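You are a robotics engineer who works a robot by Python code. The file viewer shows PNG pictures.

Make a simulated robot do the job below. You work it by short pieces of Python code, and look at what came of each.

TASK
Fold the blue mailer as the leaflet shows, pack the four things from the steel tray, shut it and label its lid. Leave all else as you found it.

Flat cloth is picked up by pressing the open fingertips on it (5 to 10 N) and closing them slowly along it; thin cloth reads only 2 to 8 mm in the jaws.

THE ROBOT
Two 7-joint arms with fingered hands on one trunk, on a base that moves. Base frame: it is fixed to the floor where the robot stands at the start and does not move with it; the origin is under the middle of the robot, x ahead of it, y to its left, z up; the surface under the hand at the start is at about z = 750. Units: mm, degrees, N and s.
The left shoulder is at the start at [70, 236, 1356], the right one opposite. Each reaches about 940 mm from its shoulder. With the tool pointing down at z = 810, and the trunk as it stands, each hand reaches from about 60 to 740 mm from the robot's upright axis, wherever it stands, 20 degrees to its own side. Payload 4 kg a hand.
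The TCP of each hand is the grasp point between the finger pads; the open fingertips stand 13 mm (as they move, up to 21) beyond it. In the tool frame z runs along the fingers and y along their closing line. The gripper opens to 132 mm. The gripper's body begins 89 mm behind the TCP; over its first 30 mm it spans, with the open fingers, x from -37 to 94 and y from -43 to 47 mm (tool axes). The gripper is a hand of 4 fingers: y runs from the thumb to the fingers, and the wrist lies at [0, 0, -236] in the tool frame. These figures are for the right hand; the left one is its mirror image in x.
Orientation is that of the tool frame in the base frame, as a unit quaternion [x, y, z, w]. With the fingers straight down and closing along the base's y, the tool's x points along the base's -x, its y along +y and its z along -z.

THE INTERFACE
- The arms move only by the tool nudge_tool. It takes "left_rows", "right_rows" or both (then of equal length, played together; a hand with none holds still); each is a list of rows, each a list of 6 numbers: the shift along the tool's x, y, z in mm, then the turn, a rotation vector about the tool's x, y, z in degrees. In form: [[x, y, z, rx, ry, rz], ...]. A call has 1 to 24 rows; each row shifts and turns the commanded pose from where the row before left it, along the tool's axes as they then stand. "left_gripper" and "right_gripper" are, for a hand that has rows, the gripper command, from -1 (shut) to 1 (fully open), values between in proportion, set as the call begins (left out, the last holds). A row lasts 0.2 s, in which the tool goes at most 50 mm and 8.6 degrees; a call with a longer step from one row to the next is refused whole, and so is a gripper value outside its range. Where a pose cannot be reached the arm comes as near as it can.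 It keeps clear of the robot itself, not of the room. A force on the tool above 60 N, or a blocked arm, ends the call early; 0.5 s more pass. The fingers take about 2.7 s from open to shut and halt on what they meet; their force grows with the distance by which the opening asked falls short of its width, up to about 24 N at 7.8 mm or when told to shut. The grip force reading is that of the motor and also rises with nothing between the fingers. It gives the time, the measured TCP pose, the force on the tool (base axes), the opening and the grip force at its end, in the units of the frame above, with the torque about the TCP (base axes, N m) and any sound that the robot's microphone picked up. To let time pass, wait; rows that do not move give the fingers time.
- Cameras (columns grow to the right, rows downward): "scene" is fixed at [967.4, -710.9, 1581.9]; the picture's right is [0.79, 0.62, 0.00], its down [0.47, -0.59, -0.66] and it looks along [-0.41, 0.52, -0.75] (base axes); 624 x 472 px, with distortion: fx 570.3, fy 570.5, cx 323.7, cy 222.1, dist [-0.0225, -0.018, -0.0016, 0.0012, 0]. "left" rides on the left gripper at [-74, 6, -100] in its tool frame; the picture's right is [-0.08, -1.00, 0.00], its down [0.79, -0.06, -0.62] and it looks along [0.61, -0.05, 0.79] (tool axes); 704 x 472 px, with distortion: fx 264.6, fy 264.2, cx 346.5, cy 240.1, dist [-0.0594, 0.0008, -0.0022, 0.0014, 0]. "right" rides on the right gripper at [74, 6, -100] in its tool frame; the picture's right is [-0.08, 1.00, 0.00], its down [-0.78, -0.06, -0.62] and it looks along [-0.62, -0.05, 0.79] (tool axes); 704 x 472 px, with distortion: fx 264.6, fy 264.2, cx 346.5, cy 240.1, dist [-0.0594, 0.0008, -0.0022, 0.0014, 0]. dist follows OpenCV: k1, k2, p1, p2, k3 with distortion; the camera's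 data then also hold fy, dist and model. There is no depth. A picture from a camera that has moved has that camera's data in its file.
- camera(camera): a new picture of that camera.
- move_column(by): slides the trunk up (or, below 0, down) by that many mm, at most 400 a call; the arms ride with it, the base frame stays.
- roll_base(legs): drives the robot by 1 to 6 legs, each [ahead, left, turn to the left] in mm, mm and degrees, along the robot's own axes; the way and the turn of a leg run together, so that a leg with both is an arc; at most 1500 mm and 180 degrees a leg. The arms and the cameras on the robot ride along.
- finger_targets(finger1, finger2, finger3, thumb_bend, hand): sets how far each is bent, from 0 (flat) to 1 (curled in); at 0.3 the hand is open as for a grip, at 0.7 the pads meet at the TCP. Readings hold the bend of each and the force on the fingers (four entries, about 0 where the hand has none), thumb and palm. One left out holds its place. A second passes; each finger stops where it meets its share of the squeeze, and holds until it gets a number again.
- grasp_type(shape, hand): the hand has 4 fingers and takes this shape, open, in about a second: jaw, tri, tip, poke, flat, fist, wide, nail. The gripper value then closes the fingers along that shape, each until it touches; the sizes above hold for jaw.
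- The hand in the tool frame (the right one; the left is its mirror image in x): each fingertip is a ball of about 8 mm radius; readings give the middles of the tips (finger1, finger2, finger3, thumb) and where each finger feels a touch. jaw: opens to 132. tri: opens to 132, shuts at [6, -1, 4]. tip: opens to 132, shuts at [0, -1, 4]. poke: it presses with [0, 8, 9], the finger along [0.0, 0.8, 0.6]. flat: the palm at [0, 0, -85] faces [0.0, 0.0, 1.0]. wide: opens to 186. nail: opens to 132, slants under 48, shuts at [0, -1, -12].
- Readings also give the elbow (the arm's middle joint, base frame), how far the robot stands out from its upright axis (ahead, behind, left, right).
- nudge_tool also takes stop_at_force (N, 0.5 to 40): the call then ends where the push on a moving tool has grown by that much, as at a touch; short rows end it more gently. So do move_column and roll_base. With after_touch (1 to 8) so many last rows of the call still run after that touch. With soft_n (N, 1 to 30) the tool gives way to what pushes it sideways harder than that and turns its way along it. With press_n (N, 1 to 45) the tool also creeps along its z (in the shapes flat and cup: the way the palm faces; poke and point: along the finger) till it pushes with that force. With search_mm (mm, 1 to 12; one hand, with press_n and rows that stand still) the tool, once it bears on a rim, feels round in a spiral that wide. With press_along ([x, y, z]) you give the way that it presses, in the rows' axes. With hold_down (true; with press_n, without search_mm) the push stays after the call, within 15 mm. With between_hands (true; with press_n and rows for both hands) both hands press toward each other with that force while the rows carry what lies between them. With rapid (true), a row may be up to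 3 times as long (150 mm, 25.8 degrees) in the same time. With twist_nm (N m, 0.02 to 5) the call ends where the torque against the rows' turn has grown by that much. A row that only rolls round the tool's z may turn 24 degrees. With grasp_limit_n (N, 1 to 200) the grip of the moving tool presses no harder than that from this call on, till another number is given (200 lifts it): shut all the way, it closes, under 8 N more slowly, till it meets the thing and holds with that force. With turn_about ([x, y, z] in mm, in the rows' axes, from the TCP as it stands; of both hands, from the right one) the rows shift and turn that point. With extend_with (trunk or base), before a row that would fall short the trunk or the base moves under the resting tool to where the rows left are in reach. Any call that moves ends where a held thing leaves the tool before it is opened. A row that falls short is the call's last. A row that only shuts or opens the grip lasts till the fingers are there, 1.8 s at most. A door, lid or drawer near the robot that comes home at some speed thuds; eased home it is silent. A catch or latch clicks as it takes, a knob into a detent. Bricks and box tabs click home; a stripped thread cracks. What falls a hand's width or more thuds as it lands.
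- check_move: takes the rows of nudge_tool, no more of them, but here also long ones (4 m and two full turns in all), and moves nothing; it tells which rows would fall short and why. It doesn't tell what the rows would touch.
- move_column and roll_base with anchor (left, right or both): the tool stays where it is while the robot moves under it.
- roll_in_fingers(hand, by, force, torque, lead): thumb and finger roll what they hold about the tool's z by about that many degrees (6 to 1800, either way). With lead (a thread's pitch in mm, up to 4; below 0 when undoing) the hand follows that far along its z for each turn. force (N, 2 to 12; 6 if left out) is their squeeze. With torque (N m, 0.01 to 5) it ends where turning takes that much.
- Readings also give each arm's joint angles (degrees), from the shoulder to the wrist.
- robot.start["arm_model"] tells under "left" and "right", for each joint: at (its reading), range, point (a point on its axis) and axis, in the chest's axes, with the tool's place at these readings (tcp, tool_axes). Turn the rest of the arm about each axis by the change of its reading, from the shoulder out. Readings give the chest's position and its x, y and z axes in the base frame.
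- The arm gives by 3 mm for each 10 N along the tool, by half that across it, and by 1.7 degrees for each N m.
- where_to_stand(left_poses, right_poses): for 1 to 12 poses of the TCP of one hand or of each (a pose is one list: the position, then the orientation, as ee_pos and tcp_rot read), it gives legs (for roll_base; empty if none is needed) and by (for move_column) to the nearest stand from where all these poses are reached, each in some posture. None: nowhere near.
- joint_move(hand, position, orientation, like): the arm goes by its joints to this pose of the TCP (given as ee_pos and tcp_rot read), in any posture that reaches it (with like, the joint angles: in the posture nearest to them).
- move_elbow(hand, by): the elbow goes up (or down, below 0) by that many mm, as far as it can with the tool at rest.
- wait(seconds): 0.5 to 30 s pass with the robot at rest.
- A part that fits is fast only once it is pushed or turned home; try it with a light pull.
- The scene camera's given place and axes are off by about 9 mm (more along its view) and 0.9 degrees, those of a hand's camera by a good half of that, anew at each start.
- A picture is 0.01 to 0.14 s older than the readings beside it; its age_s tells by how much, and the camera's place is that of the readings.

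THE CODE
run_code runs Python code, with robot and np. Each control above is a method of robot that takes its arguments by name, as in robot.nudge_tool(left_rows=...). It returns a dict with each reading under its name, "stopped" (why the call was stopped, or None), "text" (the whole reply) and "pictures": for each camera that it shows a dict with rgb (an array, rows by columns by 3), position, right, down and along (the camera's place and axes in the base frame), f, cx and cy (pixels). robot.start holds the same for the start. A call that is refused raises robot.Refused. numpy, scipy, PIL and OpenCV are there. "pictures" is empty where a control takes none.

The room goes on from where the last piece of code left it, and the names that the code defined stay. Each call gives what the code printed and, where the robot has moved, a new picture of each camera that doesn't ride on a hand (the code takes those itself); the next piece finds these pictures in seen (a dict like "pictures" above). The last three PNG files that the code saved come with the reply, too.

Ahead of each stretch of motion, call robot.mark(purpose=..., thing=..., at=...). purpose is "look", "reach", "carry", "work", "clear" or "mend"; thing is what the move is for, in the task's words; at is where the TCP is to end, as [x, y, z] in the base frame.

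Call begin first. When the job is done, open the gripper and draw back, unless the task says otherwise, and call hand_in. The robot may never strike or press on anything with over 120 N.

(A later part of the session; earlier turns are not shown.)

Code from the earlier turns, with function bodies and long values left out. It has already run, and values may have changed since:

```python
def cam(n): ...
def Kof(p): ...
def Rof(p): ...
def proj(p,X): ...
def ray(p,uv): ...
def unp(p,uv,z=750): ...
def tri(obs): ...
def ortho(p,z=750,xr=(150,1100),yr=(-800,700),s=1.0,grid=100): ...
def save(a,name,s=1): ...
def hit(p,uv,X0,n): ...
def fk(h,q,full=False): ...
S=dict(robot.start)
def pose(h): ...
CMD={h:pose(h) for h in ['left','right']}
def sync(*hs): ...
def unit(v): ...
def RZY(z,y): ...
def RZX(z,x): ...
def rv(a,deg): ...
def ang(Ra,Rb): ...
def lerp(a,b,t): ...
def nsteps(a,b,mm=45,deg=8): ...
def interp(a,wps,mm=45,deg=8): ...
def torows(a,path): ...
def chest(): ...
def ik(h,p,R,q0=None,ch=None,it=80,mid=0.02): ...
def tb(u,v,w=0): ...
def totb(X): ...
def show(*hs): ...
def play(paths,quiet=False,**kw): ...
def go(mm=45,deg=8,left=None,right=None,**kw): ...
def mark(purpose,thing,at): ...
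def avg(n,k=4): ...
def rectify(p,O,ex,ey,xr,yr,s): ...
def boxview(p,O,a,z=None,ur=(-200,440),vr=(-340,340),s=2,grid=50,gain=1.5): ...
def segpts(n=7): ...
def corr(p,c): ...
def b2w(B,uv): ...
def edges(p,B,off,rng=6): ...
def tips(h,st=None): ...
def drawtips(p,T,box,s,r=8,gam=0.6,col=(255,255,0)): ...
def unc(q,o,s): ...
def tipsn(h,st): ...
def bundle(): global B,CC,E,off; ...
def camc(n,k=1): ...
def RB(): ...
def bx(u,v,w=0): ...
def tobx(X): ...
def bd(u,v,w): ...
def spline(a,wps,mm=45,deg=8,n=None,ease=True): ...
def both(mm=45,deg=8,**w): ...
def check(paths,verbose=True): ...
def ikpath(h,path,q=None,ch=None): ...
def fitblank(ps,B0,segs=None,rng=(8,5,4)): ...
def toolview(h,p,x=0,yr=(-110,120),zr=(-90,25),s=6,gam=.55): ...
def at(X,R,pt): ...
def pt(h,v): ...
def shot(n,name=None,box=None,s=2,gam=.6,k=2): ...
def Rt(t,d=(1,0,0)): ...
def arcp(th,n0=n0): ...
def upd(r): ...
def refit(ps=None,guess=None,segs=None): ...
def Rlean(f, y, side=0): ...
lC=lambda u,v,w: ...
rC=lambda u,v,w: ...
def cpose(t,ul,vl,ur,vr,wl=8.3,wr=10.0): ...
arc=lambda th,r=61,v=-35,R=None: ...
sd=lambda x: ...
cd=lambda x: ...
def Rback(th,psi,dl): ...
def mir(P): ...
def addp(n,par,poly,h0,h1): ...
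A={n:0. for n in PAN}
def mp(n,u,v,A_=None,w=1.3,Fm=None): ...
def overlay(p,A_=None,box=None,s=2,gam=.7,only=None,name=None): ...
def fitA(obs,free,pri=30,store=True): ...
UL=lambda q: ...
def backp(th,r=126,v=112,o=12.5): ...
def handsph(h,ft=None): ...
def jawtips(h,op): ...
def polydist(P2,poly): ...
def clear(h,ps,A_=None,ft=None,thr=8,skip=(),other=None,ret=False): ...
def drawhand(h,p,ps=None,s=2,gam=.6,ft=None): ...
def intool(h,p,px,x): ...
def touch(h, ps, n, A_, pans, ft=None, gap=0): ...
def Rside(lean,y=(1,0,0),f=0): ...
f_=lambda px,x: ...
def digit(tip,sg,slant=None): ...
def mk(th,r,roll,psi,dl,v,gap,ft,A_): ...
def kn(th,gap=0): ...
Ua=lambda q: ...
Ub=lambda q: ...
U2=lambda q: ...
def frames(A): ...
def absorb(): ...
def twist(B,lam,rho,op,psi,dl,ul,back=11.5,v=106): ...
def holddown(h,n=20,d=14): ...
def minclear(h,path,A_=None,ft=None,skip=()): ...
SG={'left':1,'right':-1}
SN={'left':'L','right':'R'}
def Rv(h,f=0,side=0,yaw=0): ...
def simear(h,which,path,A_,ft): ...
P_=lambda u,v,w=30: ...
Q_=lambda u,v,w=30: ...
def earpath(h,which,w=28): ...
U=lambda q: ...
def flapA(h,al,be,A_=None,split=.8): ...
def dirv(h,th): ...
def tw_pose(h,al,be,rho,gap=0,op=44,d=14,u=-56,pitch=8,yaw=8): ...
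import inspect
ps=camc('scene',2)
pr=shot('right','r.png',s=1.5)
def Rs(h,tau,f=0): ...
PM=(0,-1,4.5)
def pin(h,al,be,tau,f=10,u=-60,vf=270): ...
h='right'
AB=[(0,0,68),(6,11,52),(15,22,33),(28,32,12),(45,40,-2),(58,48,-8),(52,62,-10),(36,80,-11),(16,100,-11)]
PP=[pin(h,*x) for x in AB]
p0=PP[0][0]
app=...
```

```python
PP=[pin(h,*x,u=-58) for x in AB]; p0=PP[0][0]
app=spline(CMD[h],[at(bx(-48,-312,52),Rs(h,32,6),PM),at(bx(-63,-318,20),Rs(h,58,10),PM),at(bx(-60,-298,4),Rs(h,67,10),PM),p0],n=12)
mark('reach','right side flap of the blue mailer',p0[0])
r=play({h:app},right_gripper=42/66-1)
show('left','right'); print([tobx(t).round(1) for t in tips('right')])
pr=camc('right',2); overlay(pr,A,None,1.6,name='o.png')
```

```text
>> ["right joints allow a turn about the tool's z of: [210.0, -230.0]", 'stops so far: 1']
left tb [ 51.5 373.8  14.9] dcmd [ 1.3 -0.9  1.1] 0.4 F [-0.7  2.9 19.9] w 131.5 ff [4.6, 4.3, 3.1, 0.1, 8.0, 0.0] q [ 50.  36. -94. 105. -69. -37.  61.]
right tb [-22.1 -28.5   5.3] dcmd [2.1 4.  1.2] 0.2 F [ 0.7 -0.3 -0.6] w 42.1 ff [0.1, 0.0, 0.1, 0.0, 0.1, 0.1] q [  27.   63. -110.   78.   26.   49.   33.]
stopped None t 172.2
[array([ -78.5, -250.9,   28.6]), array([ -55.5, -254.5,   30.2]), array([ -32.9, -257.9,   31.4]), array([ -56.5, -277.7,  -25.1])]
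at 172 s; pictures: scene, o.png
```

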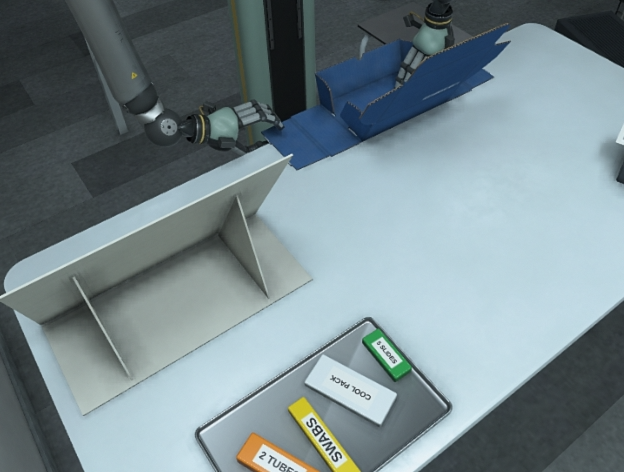

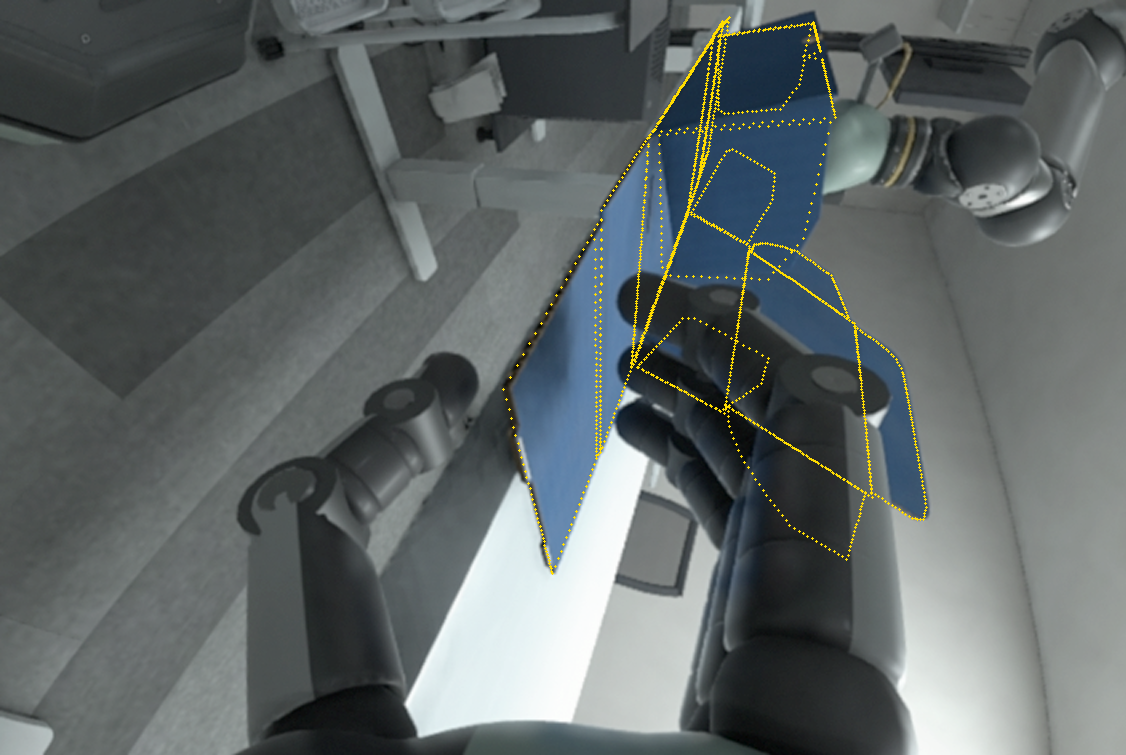

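```python
sync('right'); print(tobx(pt('right',PM)))
mark('reach','right side flap of the blue mailer',CMD[h][0])
pc=(CMD[h][0]-np.array([0,0,1.0]),CMD[h][1])
r=play({h:[pc]*5},right_gripper=-1,grasp_limit_n=14)
show('left','right'); print([tobx(t).round(1) for t in tips('right')]); print(S['right_grip_force'] if 'right_grip_force' in S else [k for k in S])
pr=camc('right',2); overlay(pr,A,None,1.6,name='o.png',only=['oR','sR','iR'])
```

```text
[ -56.  -266.     2.5]
>> ["right joints allow a turn about the tool's z of: [210.0, -230.0]", 'stops so far: 1']
left tb [ 51.6 374.1  15.2] dcmd [ 1.4 -0.6  1.4] 0.3 F [-0.4  1.5 22.4] w 131.5 ff [5.4, 5.0, 2.0, 0.0, 9.4, 0.0] q [ 50.  36. -94. 105. -68. -37.  61.]
right tb [-23.4 -29.    3.5] dcmd [-1.3 -0.4 -0.8] 0.7 F [-0.1  0.3  2.2] w 0.7 ff [4.3, 3.2, 3.5, 0.0, 9.1, 0.1] q [  26.   62. -110.   76.   27.   50.   34.]
stopped None t 175.2
[array([ -79.7, -259. ,    6.5]), array([ -57.2, -261.9,    9.7]), array([ -34.3, -267. ,    9.2]), array([ -58.3, -271.2,   -6.4])]
['stopped', 'text', 'clock', 'left_ee_pos', 'left_tcp_rot', 'left_contact_force', 'left_wrist_torque', 'left_grip_width', 'left_grasp_force', 'left_shape', 'left_bend', 'left_finger forces', 'left_fingertips', 'left_joint angles', 'left_elbow', 'right_ee_pos', 'right_tcp_rot', 'right_contact_force', 'right_wrist_torque', 'right_grip_width', 'right_grasp_force', 'right_shape', 'right_bend', 'right_finger forces', 'right_fingertips', 'right_joint angles', 'right_elbow', 'trunk travel left (down, up)', 'robot x, y, heading', 'stands out', 'chest position', 'chest axes', 'pictures', 'arm_model', 'stops so far', 'stopped in leg 1', "right joints allow a turn about the tool's z of", "left joints allow a turn about the tool's z of", 'stopped in row 6 (right hand)',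 'stopped in row 4 (left hand)', 'left_mean force', 'left_still pressing with', 'right_mean force', 'stopped in row 5 (right hand)', 'right_still pressing with', 'stopped in row 3 (right hand)', 'stopped in row 3 (left hand)', 'left_touch', 'right_touch']
at 175 s; pictures: scene, o.png
```

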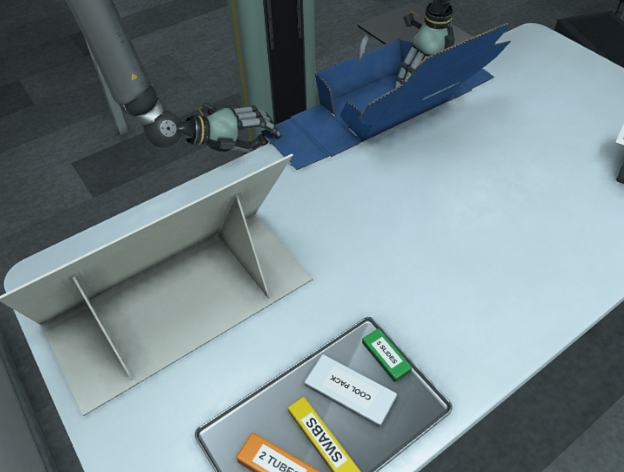

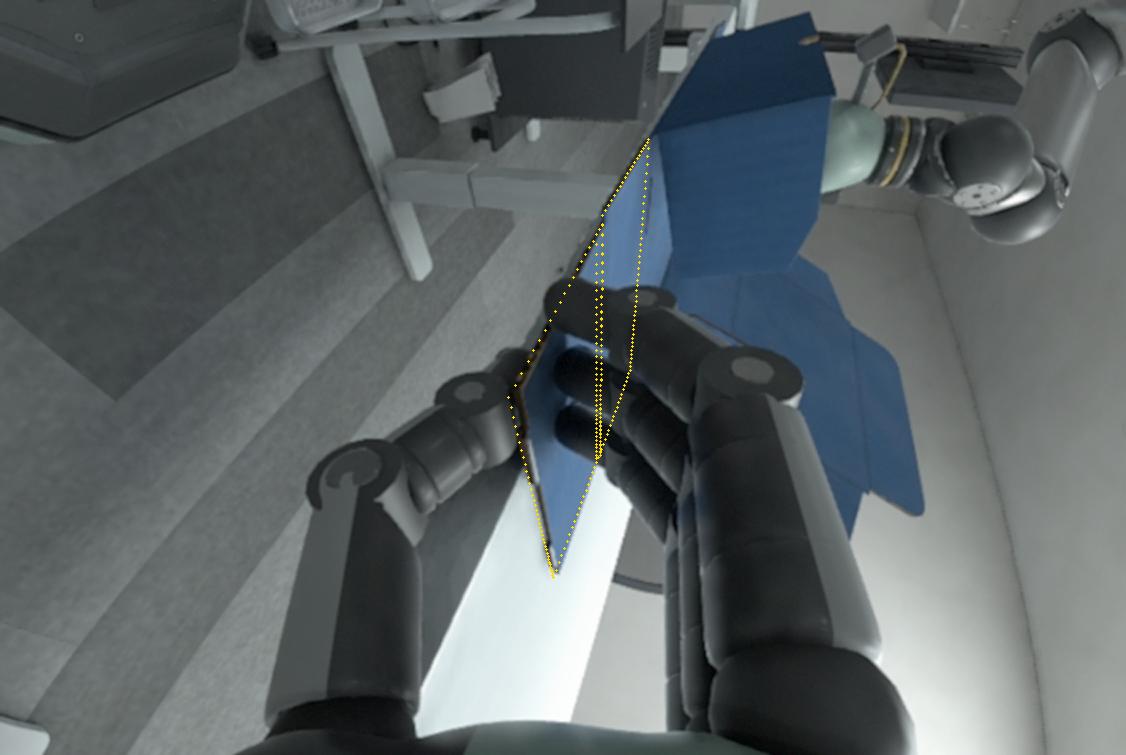

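```python
PP=[pin(h,*x,u=-56.5,vf=266.3) for x in AB]
path=spline(CMD[h],[p for p,_ in PP[1:6]],mm=22,deg=7)
print(len(path)); r=check({h:path})
mark('work','right side wall of the blue mailer',path[-1][0])
r=play({h:path})
show('left','right'); print([tobx(t).round(1) for t in tips('right')])
pr=camc('right',2); overlay(pr,PP[5][1],None,1.6,name='o.png',only=['oR','sR','iR','base'])
```

```text
12
12 rows: every row is in reach
right fingertips at the last pose, as now bent (base frame): [[258.0, 98.0, 873.0], [280.0, 93.0, 877.0], [302.0, 85.0, 882.0], [275.0, 76.0, 882.0]]
>> ["right joints allow a turn about the tool's z of: [40.0, -300.0]", 'stops so far: 1']
left tb [ 51.6 373.8  14.9] dcmd [ 1.4 -0.9  1.1] 0.4 F [ 0.7 -0.2 19. ] w 131.3 ff [4.1, 3.4, 4.1, 0.1, 7.8, 0.0] q [ 50.  35. -94. 104. -69. -38.  61.]
right tb [-19.5  85.5 136.3] dcmd [-0.4 -1.8  3.2] 0.7 F [-2.5 -0.6  4. ] w 1.4 ff [2.2, 3.8, 4.8, 0.0, 12.1, 0.0] q [  80.   15. -125.  136.  -84.  -37.  128.]
stopped None t 178.2
[array([ -79.3, -153.3,  127.7]), array([ -57.6, -148.1,  131. ]), array([ -33.8, -147.7,  134.5]), array([ -57.3, -164. ,  134.8])]
at 178 s; pictures: scene, o.png
```

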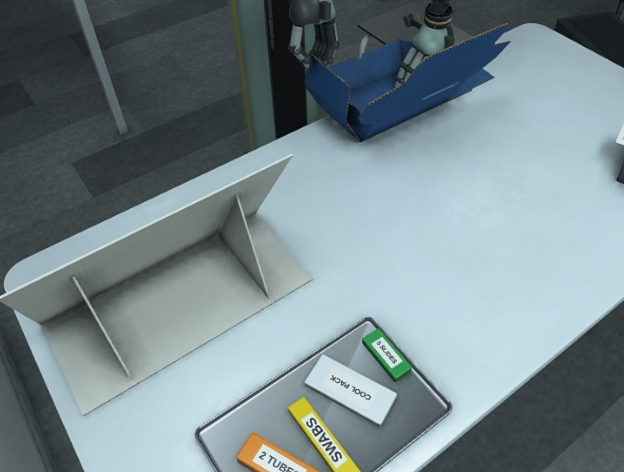

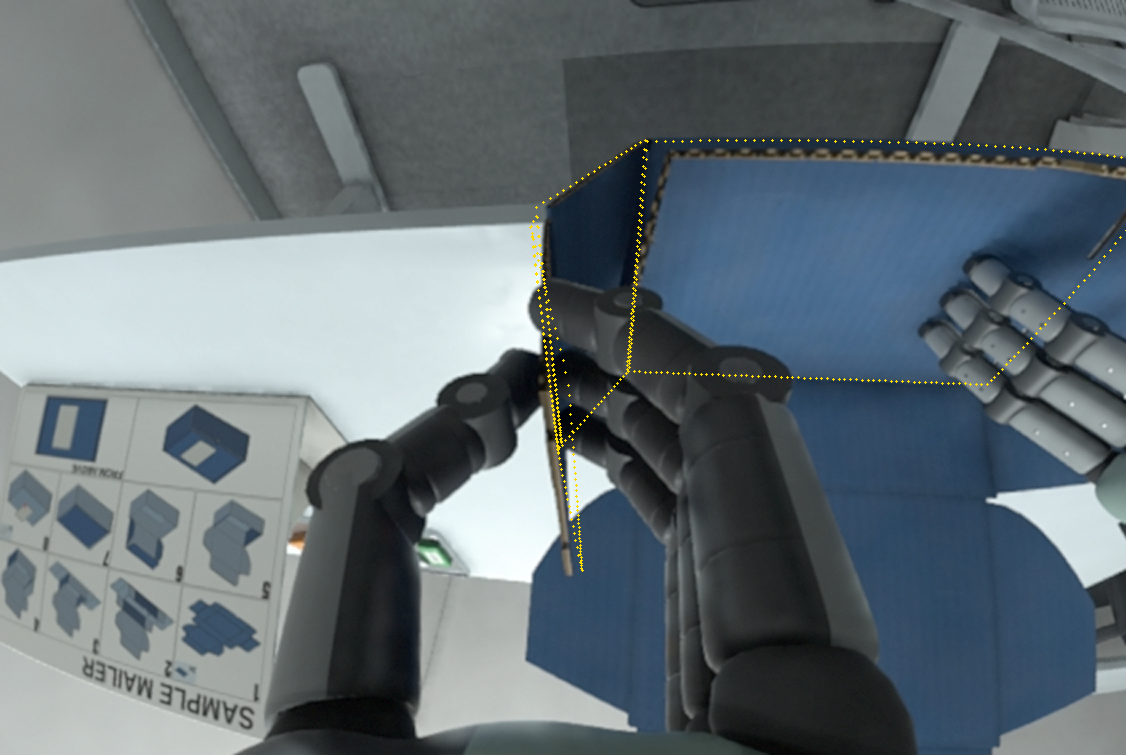

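```python
P2=[pin(h,*x,u=-56.5,vf=266.3) for x in [(52,62,-10),(36,80,-11),(14,104,-12)]]
path=spline(CMD[h],[p for p,_ in P2],mm=14,deg=7)
print(len(path)); r=check({h:path})
mark('work','right inner wall of the blue mailer',path[-1][0])
r=play({h:path})
show('left','right'); print([tobx(t).round(1) for t in tips('right')])
pr=camc('right',2); overlay(pr,P2[-1][1],None,1.6,name='o.png',only=['oR','sR','iR','base'])
pl=camc('left',2)
ps=camc('scene',2); overlay(ps,P2[-1][1],(250,0,520,200),4,name='o2.png',only=['oR','sR','iR','base'])
```

```text
5
5 rows: every row is in reach
right fingertips at the last pose, as now bent (base frame): [[250.0, 70.0, 823.0], [273.0, 68.0, 826.0], [295.0, 62.0, 829.0], [268.0, 53.0, 831.0]]
>> ["right joints allow a turn about the tool's z of: [50.0, -290.0]", 'stops so far: 1']
left tb [ 50.9 373.5  14.6] dcmd [ 0.6 -1.2  0.8] 0.1 F [-0.8 -0.4 20.4] w 132.1 ff [4.3, 3.9, 2.8, 0.0, 8.9, 0.0] q [ 50.  36. -94. 105. -69. -37.  61.]
right tb [-20.4  58.1  83. ] dcmd [-0.5 -3.7  1.8] 0.3 F [-1.9 -1.3  2.7] w 1.1 ff [1.4, 3.8, 5.7, 0.0, 12.1, 0.0] q [  80.   10. -136.  128.  -74.  -39.  123.]
stopped None t 179.7
[array([ -79.3, -181.3,   74.3]), array([ -57.7, -175.9,   77.1]), array([ -33.8, -175.4,   80.5]), array([ -57.4, -191.4,   82.1])]
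at 180 s; pictures: scene, o.png, o2.png
```

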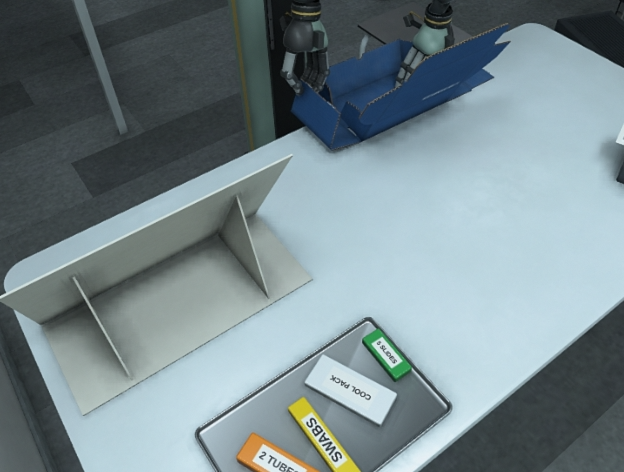

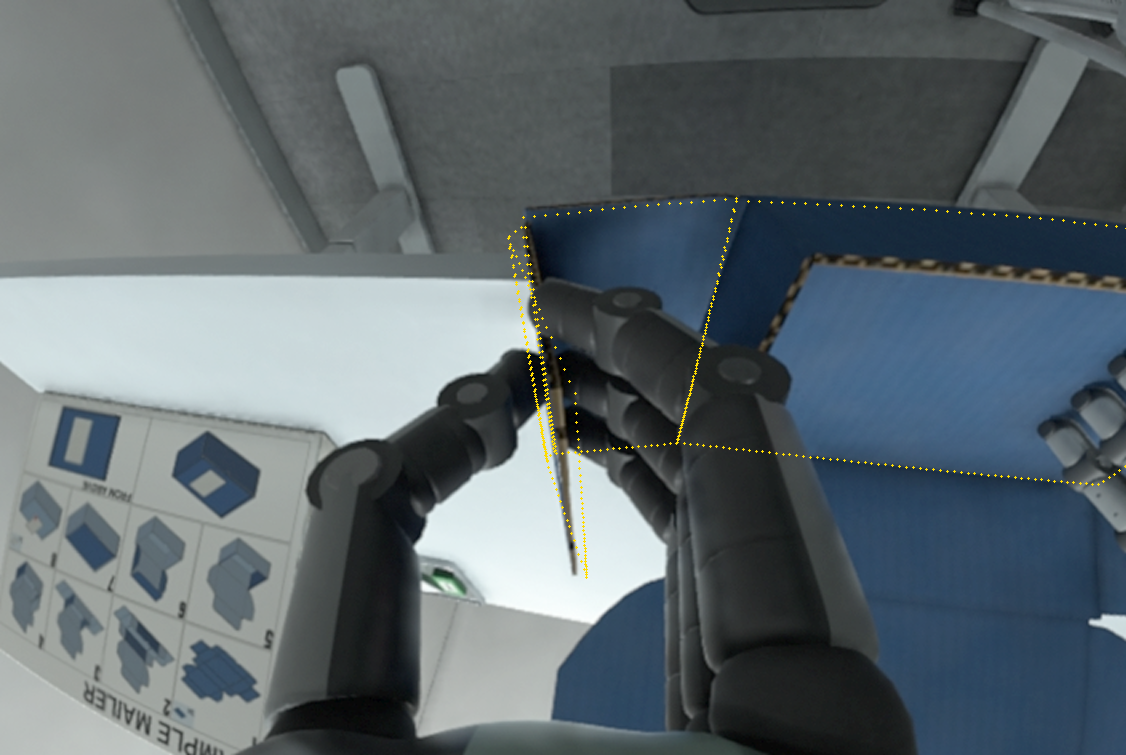

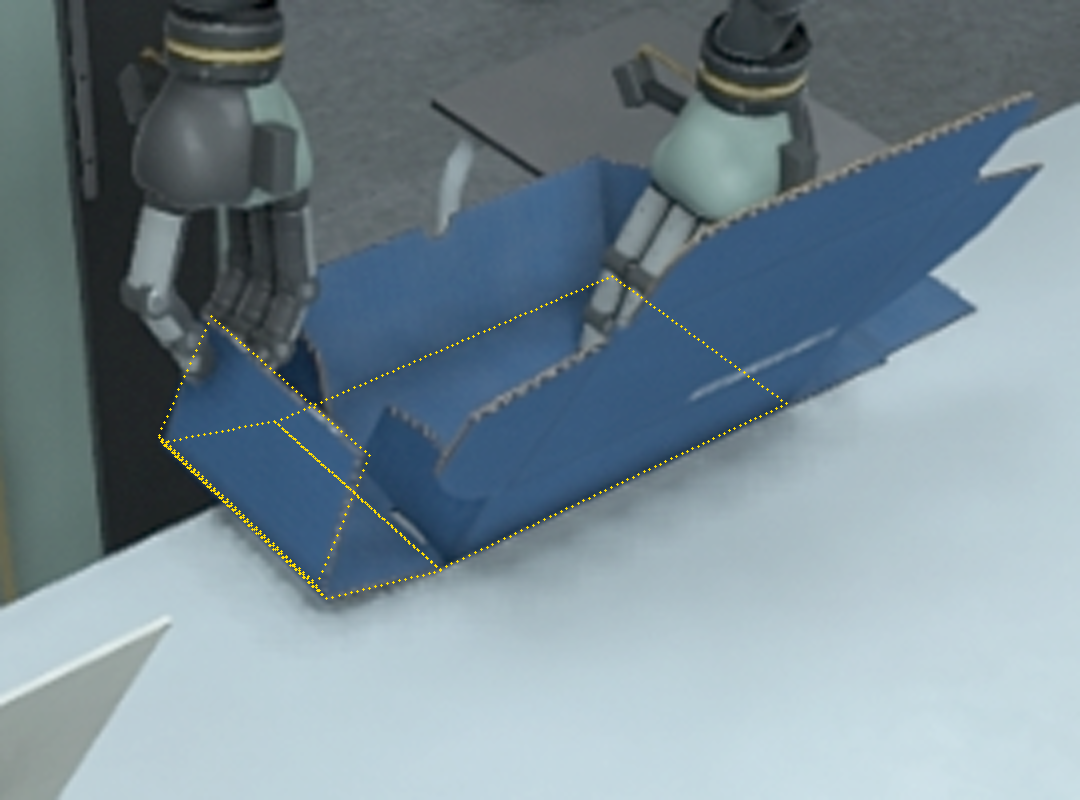

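```python
sync('right')
w1=at(bx(-56,-195,96),Rs(h,-2,10),PM); w2=at(bx(-25,-196,100),Rs(h,28,6),PM)
path=spline(CMD[h],[w1,w2],n=8)
Ar=flapA(h,28,50,split=.5)
for i,p in enumerate(path): print(i,tobx(p[0]).round(0),clear(h,p,Ar,jawtips(h,min(132,3+(i+1)*10)),thr=10))
r=check({h:path})
mark('reach','right side wall of the blue mailer',path[-1][0])
r=play({h:path},right_gripper=1,grasp_limit_n=200)
show('left','right'); print([tobx(t).round(1) for t in tips('right')])
pr=camc('right',2); overlay(pr,Ar,None,1.6,name='o.png',only=['oR','sR','iR','base','eFR','eBR'])
ps=camc('scene',2); overlay(ps,Ar,(250,0,520,200),4,name='o2.png',only=['oR','sR','iR','base','eFR','eBR'])
```

```text
0 [ -58. -189.   94.] iR:thD-11
1 [ -57. -194.  100.] iR:thtip-8
2 [ -55. -197.  102.] iR:thtip-1
3 [ -52. -199.  103.] iR:thtip+6
4 [ -47. -200.  104.] 
5 [ -41. -200.  104.] 
6 [ -34. -199.  104.] 
7 [ -25. -197.  104.] 
8 rows: every row is in reach
right fingertips at the last pose, as now bent (base frame): [[278.0, 51.0, 849.0], [300.0, 47.0, 853.0], [322.0, 40.0, 854.0], [296.0, 33.0, 847.0]]
>> ["right joints allow a turn about the tool's z of: [130.0, -210.0]", 'stops so far: 1']
left tb [ 50.8 373.3  14.6] dcmd [ 0.6 -1.4  0.8] 0.2 F [ 0.5  0.5 20.4] w 132.1 ff [4.6, 4.0, 2.8, 0.0, 8.9, 0.0] q [ 50.  36. -94. 105. -68. -37.  60.]
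right tb [ 10.7  45.5 104.3] dcmd [-0.8  2.5 -0.3] 0.3 F [-0.   0.4 -0.2] w 89.3 ff [0.0, 0.0, 0.0, 0.0, 0.0, 0.0] q [  69.   71. -122.  128.  -22.  -18.   37.]
stopped None t 181.9
[array([ -47.7, -141.3,  124. ]), array([ -25.6, -142.7,  126. ]), array([  -2.5, -144.2,  126.4]), array([ -26.1, -243.3,   74.9])]
at 182 s; pictures: scene, o.png, o2.png
```

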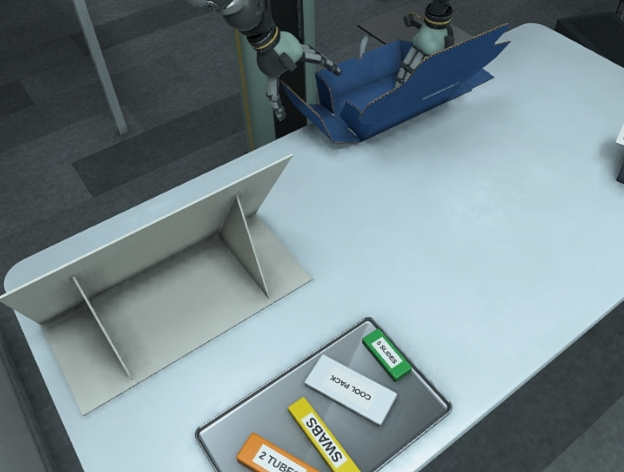

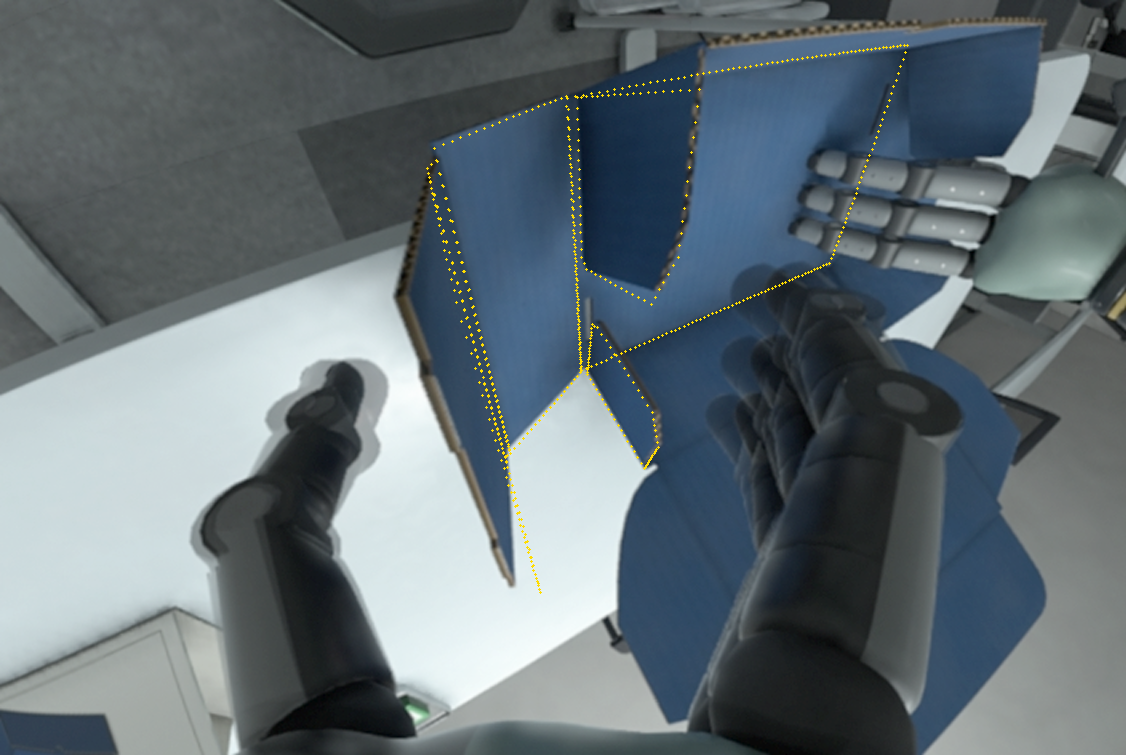

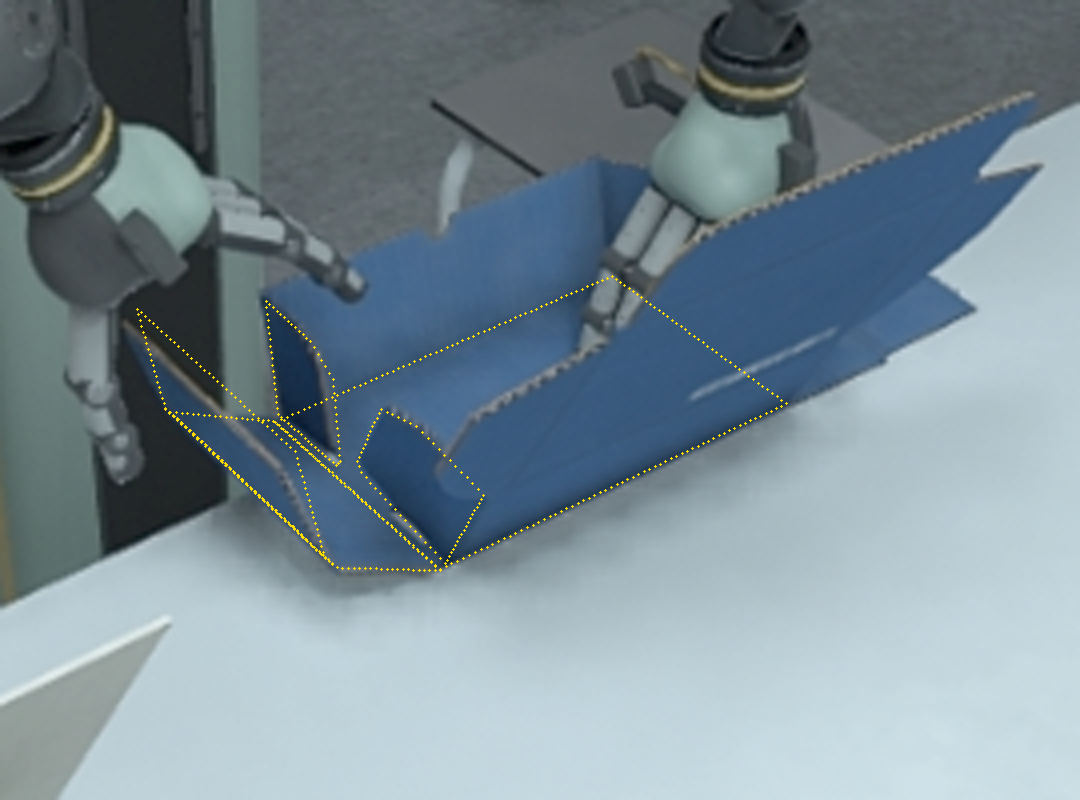

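```python
print(S['right_grip_width'])
A.update(flapA(h,27,42,split=.5))
def TH(op): return (0,-op/2-10,4)
def thumb_on(h,al,r,tau,op,u=0,f=4,gap=0):
    s=SG[h]; d=np.array([s*cd(al),sd(al)]); n=np.array([s*sd(al),-cd(al)])
    c=np.array([s*126.7,2.7])+r*d+(12.7+gap)*n
    return at(bx(u,c[0],c[1]),Rs(h,tau,f),TH(op))
for al,r,tau,gap in [(27,85,45,6),(27,70,50,3),(35,66,52,0),(45,64,54,0),(60,63,56,0),(75,63,58,0),(85,63,58,0),(92,63,58,0)]:
    p=thumb_on(h,al,r,tau,118,gap=gap); A_=flapA(h,al,42,split=.5)
    print(al,tobx(p[0]).round(0),clear(h,p,A_,jawtips(h,118),thr=14))
for op in (118,100,85,70):
  for tau in (50,54,58,62):
    p=thumb_on(h,92,63,tau,op); A_=flapA(h,92,42,split=.5)
    print(op,tau,tobx(p[0]+p[1]@np.array([0,op/2+8,5])).round(0),clear(h,p,A_,jawtips(h,op),thr=14))
print(tobx(mp('iR',0,-291,A_,w=0)))
```

```text
89.3
27 [  -0. -165.   76.] oR:thtip+7 sR:thD+7 iR:thP+3
27 [  -0. -155.   76.] table:thtip+11 oR:thD-0 sR:thD-1 iR:thP-3
35 [  -0. -149.   87.] oR:thD-2 sR:thD-2 iR:thD-1
45 [  -0. -144.   97.] oR:thtip-0 sR:thD+1 iR:thD+4
60 [  -0. -134.  110.] oR:thtip-0 sR:thD+5 iR:thD+10
75 [  -0. -122.  121.] oR:thtip-0 sR:thD+7 iR:thD+14
85 [  -0. -112.  125.] eFR:thtip+8 oR:thtip-0 sR:thtip+8
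92 [  -0. -104.  127.] eFR:thtip+4 eBR:thtip+14 oR:thtip-0 sR:thtip+8
118 50 [  0. -49. 170.] eFR:thtip+4 eBR:thtip+14 oR:thtip-0 sR:thtip+8
118 54 [  0. -56. 176.] eFR:thtip+4 eBR:thtip+14 oR:thtip-0 sR:thtip+8
118 58 [  0. -64. 181.] eFR:thtip+4 eBR:thtip+14 oR:thtip-0 sR:thtip+8
118 62 [  0. -72. 186.] eFR:thtip+4 eBR:thtip+14 oR:thtip-0 sR:thtip+8
100 50 [  0. -61. 156.] eFR:thtip+4 eBR:thtip+14 oR:thtip-0 sR:thtip+8 iR:f1tip+7
100 54 [  0. -67. 161.] eFR:thtip+4 eBR:thtip+14 oR:thtip-0 sR:thtip+8 iR:f1tip+9
100 58 [  0. -74. 166.] eFR:thtip+4 eBR:thtip+14 oR:thtip-0 sR:thtip+8 iR:f1tip+14
100 62 [  0. -81. 170.] eFR:thtip+4 eBR:thtip+14 oR:thtip-0 sR:thtip+8
85 50 [  0. -70. 144.] eFR:thtip+4 eBR:thtip+14 oR:thtip-0 sR:thtip+8 iR:f1tip-8
85 54 [  0. -76. 149.] eFR:thtip+4 eBR:thtip+14 oR:thtip-0 sR:thtip+8 iR:f1tip-2
85 58 [  0. -82. 153.] eFR:thtip+4 eBR:thtip+14 oR:thtip-0 sR:thtip+8 iR:f1tip+5
85 62 [  0. -88. 157.] eFR:thtip+4 eBR:thtip+14 oR:thtip-0 sR:thtip+8 iR:f1tip+12
70 50 [  0. -80. 133.] eFR:thtip+4 eBR:thtip+14 oR:thtip-0 sR:thtip+8 iR:f2tip-8
70 54 [  0. -85. 137.] eFR:thtip+4 eBR:thtip+14 oR:thtip-0 sR:thtip+8 iR:f1tip-4
70 58 [  0. -90. 140.] eFR:thtip+4 eBR:thtip+14 oR:thtip-0 sR:thtip+8 iR:f1tip+2
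70 62 [  0. -95. 143.] eFR:thtip+4 eBR:thtip+14 oR:thtip-0 sR:thtip+8 iR:f1tip+8
[ -0.  -68.3 146.1]
at 182 s; pictures: none, as the robot has not moved
```

```python
op=106
WP=[(27,88,40,9,-10),(30,72,45,1,-3),(42,65,51,0,0),(58,63,56,0,2),(75,63,59,0,3),(92,63,60,0,3)]
W=[thumb_on(h,al,r,tau,op,u=u,gap=gap) for al,r,tau,gap,u in WP]
for (al,r,tau,gap,u),p in zip(WP,W): print(al,tobx(p[0]).round(0),clear(h,p,flapA(h,al,42,split=.5),jawtips(h,op),thr=14))
for al in (78,81,84,87,90): print(al,clear(h,thumb_on(h,al,63,59.5,op),flapA(h,al,42,split=.5),jawtips(h,op),thr=20))
path=interp(CMD[h],[W[0]],mm=18,deg=5)+spline(W[0],W[1:],mm=13,deg=5)
print(len(path),minclear(h,path[:3],A,jawtips(h,120)))
r=check({h:path})
```

```text
27 [ -10. -169.   67.] table:thtip+14 oR:thtip+11 sR:thD+11 iR:thP+4
30 [  -3. -154.   74.] oR:thD-1 sR:thD-1 iR:thP-1
42 [  -0. -147.   88.] oR:thtip-0 sR:thD+1 iR:thD+4
58 [   2. -139.  104.] oR:thtip-0 sR:thD+5 iR:thD+11
75 [   3. -126.  116.] oR:thtip-0 sR:thtip+8 iR:f1D+13
92 [   3. -109.  123.] eFR:thtip+6 eBR:thtip+11 oR:thtip-0 sR:thtip+8
78 eFR:thtip+13 eBR:thtip+17 oR:thtip-0 sR:thtip+8 iR:f1D+13
81 eFR:thtip+11 eBR:thtip+15 oR:thtip-0 sR:thtip+8 iR:f3tip+13
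84 eFR:thtip+8 eBR:thtip+15 oR:thtip-0 sR:thtip+8 iR:f1tip+14
87 eFR:thtip+6 eBR:thtip+14 oR:thtip-0 sR:thtip+8 iR:f1tip+15
90 eFR:thtip+4 eBR:thtip+14 oR:thtip-0 sR:thtip+8 iR:thtip+16
10 4.067181940397468
10 rows: every row is in reach
right fingertips at the last pose, as now bent (base frame): [[339.0, 162.0, 931.0], [361.0, 154.0, 931.0], [383.0, 147.0, 932.0], [340.0, 84.0, 806.0]]
at 182 s; pictures: scene
```

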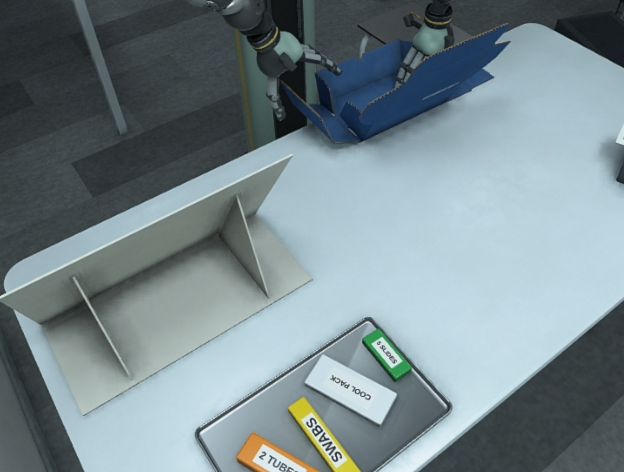

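```python
sync('right')
path=interp(CMD[h],[W[0]],mm=16,deg=4)+spline(W[0],W[1:],mm=11,deg=4)
mark('work','right side wall of the blue mailer',path[-1][0])
r=play({h:path},right_gripper=op/66-1)
show('left','right'); print([tobx(t).round(1) for t in tips('right')])
A.update(flapA(h,92,42,split=.5)); A.update(eFR=92,eBR=92)
pr=camc('right',2); overlay(pr,A,None,1.6,name='o.png',only=['oR','sR','iR','base','eFR','eBR','F','B'])
ps=camc('scene',2); overlay(ps,A,(250,0,520,200),4,name='o2.png',only=['oR','sR','iR','base','eFR','eBR'])
```

```text
>> ["right joints allow a turn about the tool's z of: [140.0, -210.0]", 'stops so far: 1']
left tb [ 50.9 373.3  14.4] dcmd [ 0.7 -1.4  0.6] 0.1 F [-0.2  2.4 19.2] w 131.1 ff [2.4, 5.3, 3.3, 0.1, 8.2, 0.1] q [ 50.  36. -94. 104. -68. -38.  60.]
right tb [ 41.8 128.5 122.7] dcmd [-0.5 -1.6 -0.2] 0.4 F [ 0.6 -1.2 -1.3] w 105.9 ff [0.0, 0.0, 0.0, 0.1, 2.0, 0.1] q [  57.   64. -118.  113.   -0.   16.   34.]
stopped None t 185.5
[array([-20.5, -73.9, 172.3]), array([  3.3, -76. , 171.6]), array([ 25.8, -76.7, 173.1]), array([   2.2, -139. ,   66.5])]
at 186 s; pictures: scene, o.png, o2.png
```

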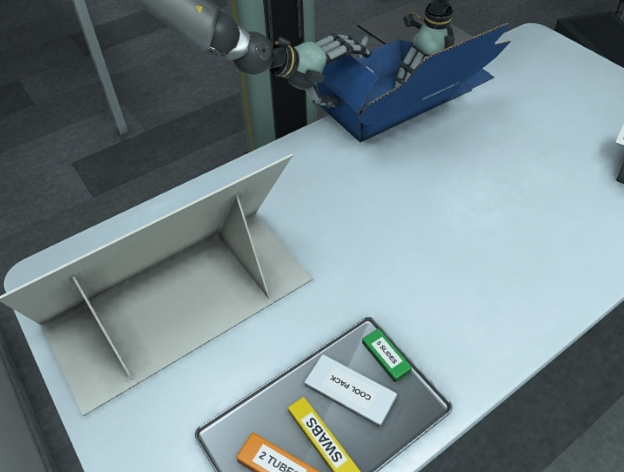

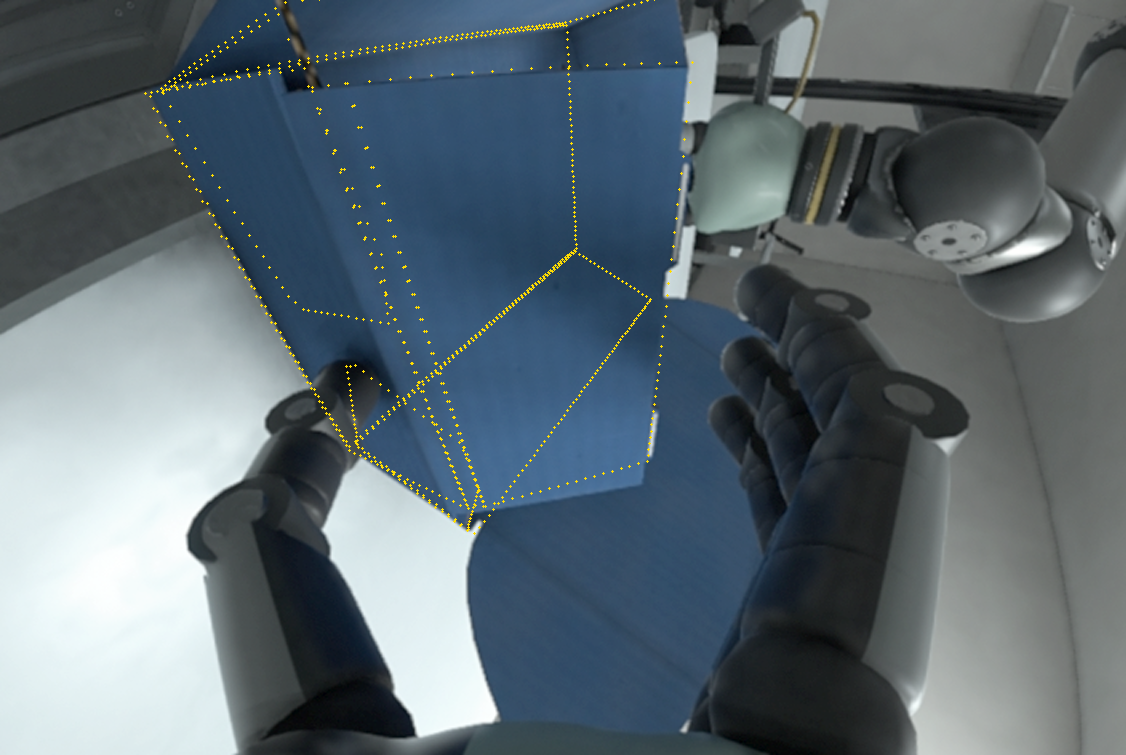

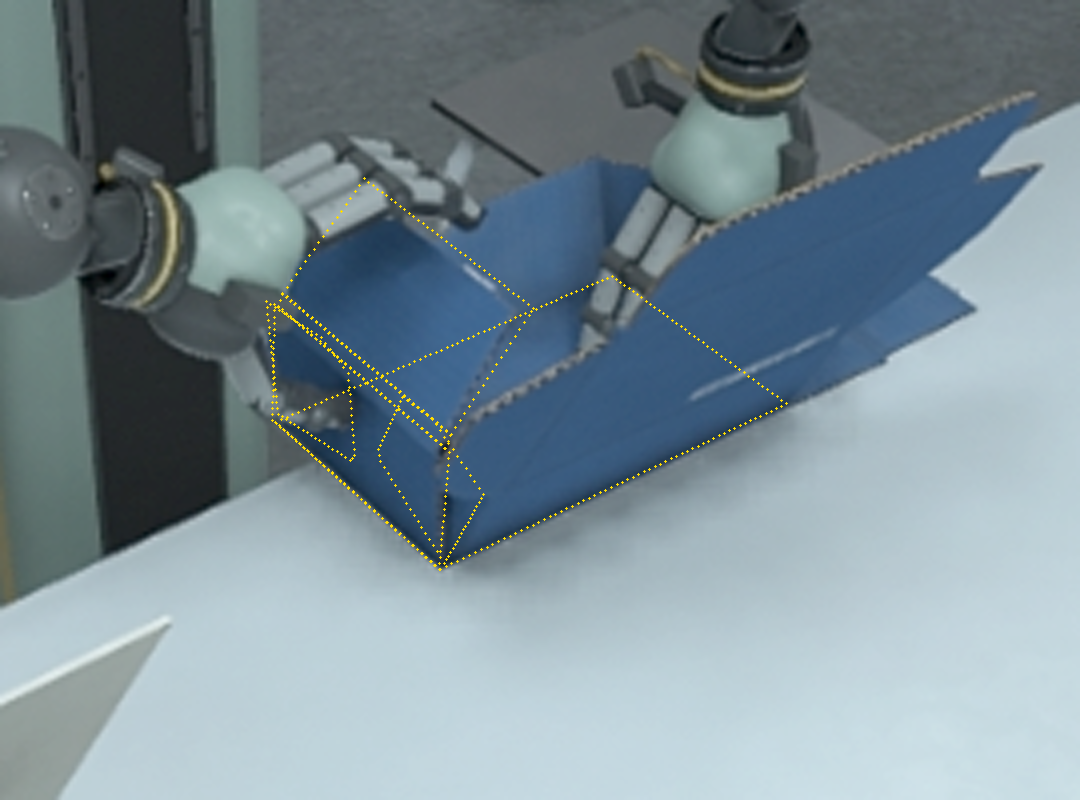

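```python
seq=[(96,60,63),(86,59,63),(76,58,63),(66,56,63),(64,51,62),(64,45,61),(64,39,60),(64,33,59),(64,27,58)]
path=[thumb_on(h,92.5,r_,tau,op_,u=4) for op_,tau,r_ in seq]
for (op_,tau,r_),p in zip(seq,path):
    print(op_,tau,tobx(p[0]+p[1]@np.array([0,op_/2+8,5])).round(0),clear(h,p,A,jawtips(h,op_),thr=15,skip=('oR','sR','iR')))
r=check({h:path})
mark('work','right inner wall of the blue mailer',path[-1][0])
r=play({h:path},right_gripper=64/66-1)
show('left','right'); print([tobx(t).round(1) for t in tips('right')])
A.update(oR=91,sR=40,iR=45)
pr=camc('right',2); overlay(pr,A,None,1.6,name='o.png',only=['oR','sR','iR','base','eFR','eBR','F','B'])
ps=camc('scene',2); overlay(ps,A,(250,0,520,200),4,name='o2.png',only=['oR','sR','iR','base','eFR','eBR'])
```

```text
96 60 [  4. -79. 164.] eFR:thtip+11 eBR:thtip+14
86 59 [  4. -82. 155.] eFR:thtip+11 eBR:thtip+14
76 58 [  4. -86. 145.] eFR:thtip+11 eBR:thtip+14
66 56 [  4. -89. 135.] eFR:thtip+11 eBR:thtip+14
64 51 [  4. -84. 128.] eFR:thtip+11 eBR:thtip+13
64 45 [  4. -78. 121.] eFR:thtip+11 eBR:thtip+13
64 39 [  4. -72. 114.] eFR:thtip+11 eBR:thtip+13
64 33 [  4. -68. 106.] eFR:thtip+11 eBR:thtip+12
64 27 [  4. -63.  98.] eFR:thtip+11 eBR:thtip+12
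9 rows: every row is in reach
right fingertips at the last pose, as now bent (base frame): [[346.0, 181.0, 854.0], [368.0, 174.0, 856.0], [390.0, 167.0, 857.0], [337.0, 67.0, 801.0]]
>> ["right joints allow a turn about the tool's z of: [120.0, -230.0]", 'stops so far: 1']
left tb [ 51.  373.5  14.3] dcmd [ 0.7 -1.2  0.5] 0.4 F [-1.5  2.  19.5] w 131.5 ff [3.4, 5.1, 2.5, 0.1, 8.6, 0.0] q [ 50.  36. -94. 105. -69. -38.  61.]
right tb [ 43.4 135.4  82.1] dcmd [-0.2 -2.6 -1.9] 0.4 F [ 1.1 -3.8 -0.4] w 61.6 ff [6.5, 2.3, 4.2, 0.1, 12.2, 0.0] q [  68.   51. -119.  121.  -27.  -23.   52.]
stopped None t 187.8
[array([-18.9, -72.8,  91.3]), array([  3.5, -74.8,  92.8]), array([ 27. , -75.5,  93.3]), array([   4. , -142.9,   56.7])]
at 188 s; pictures: scene, o.png, o2.png
```

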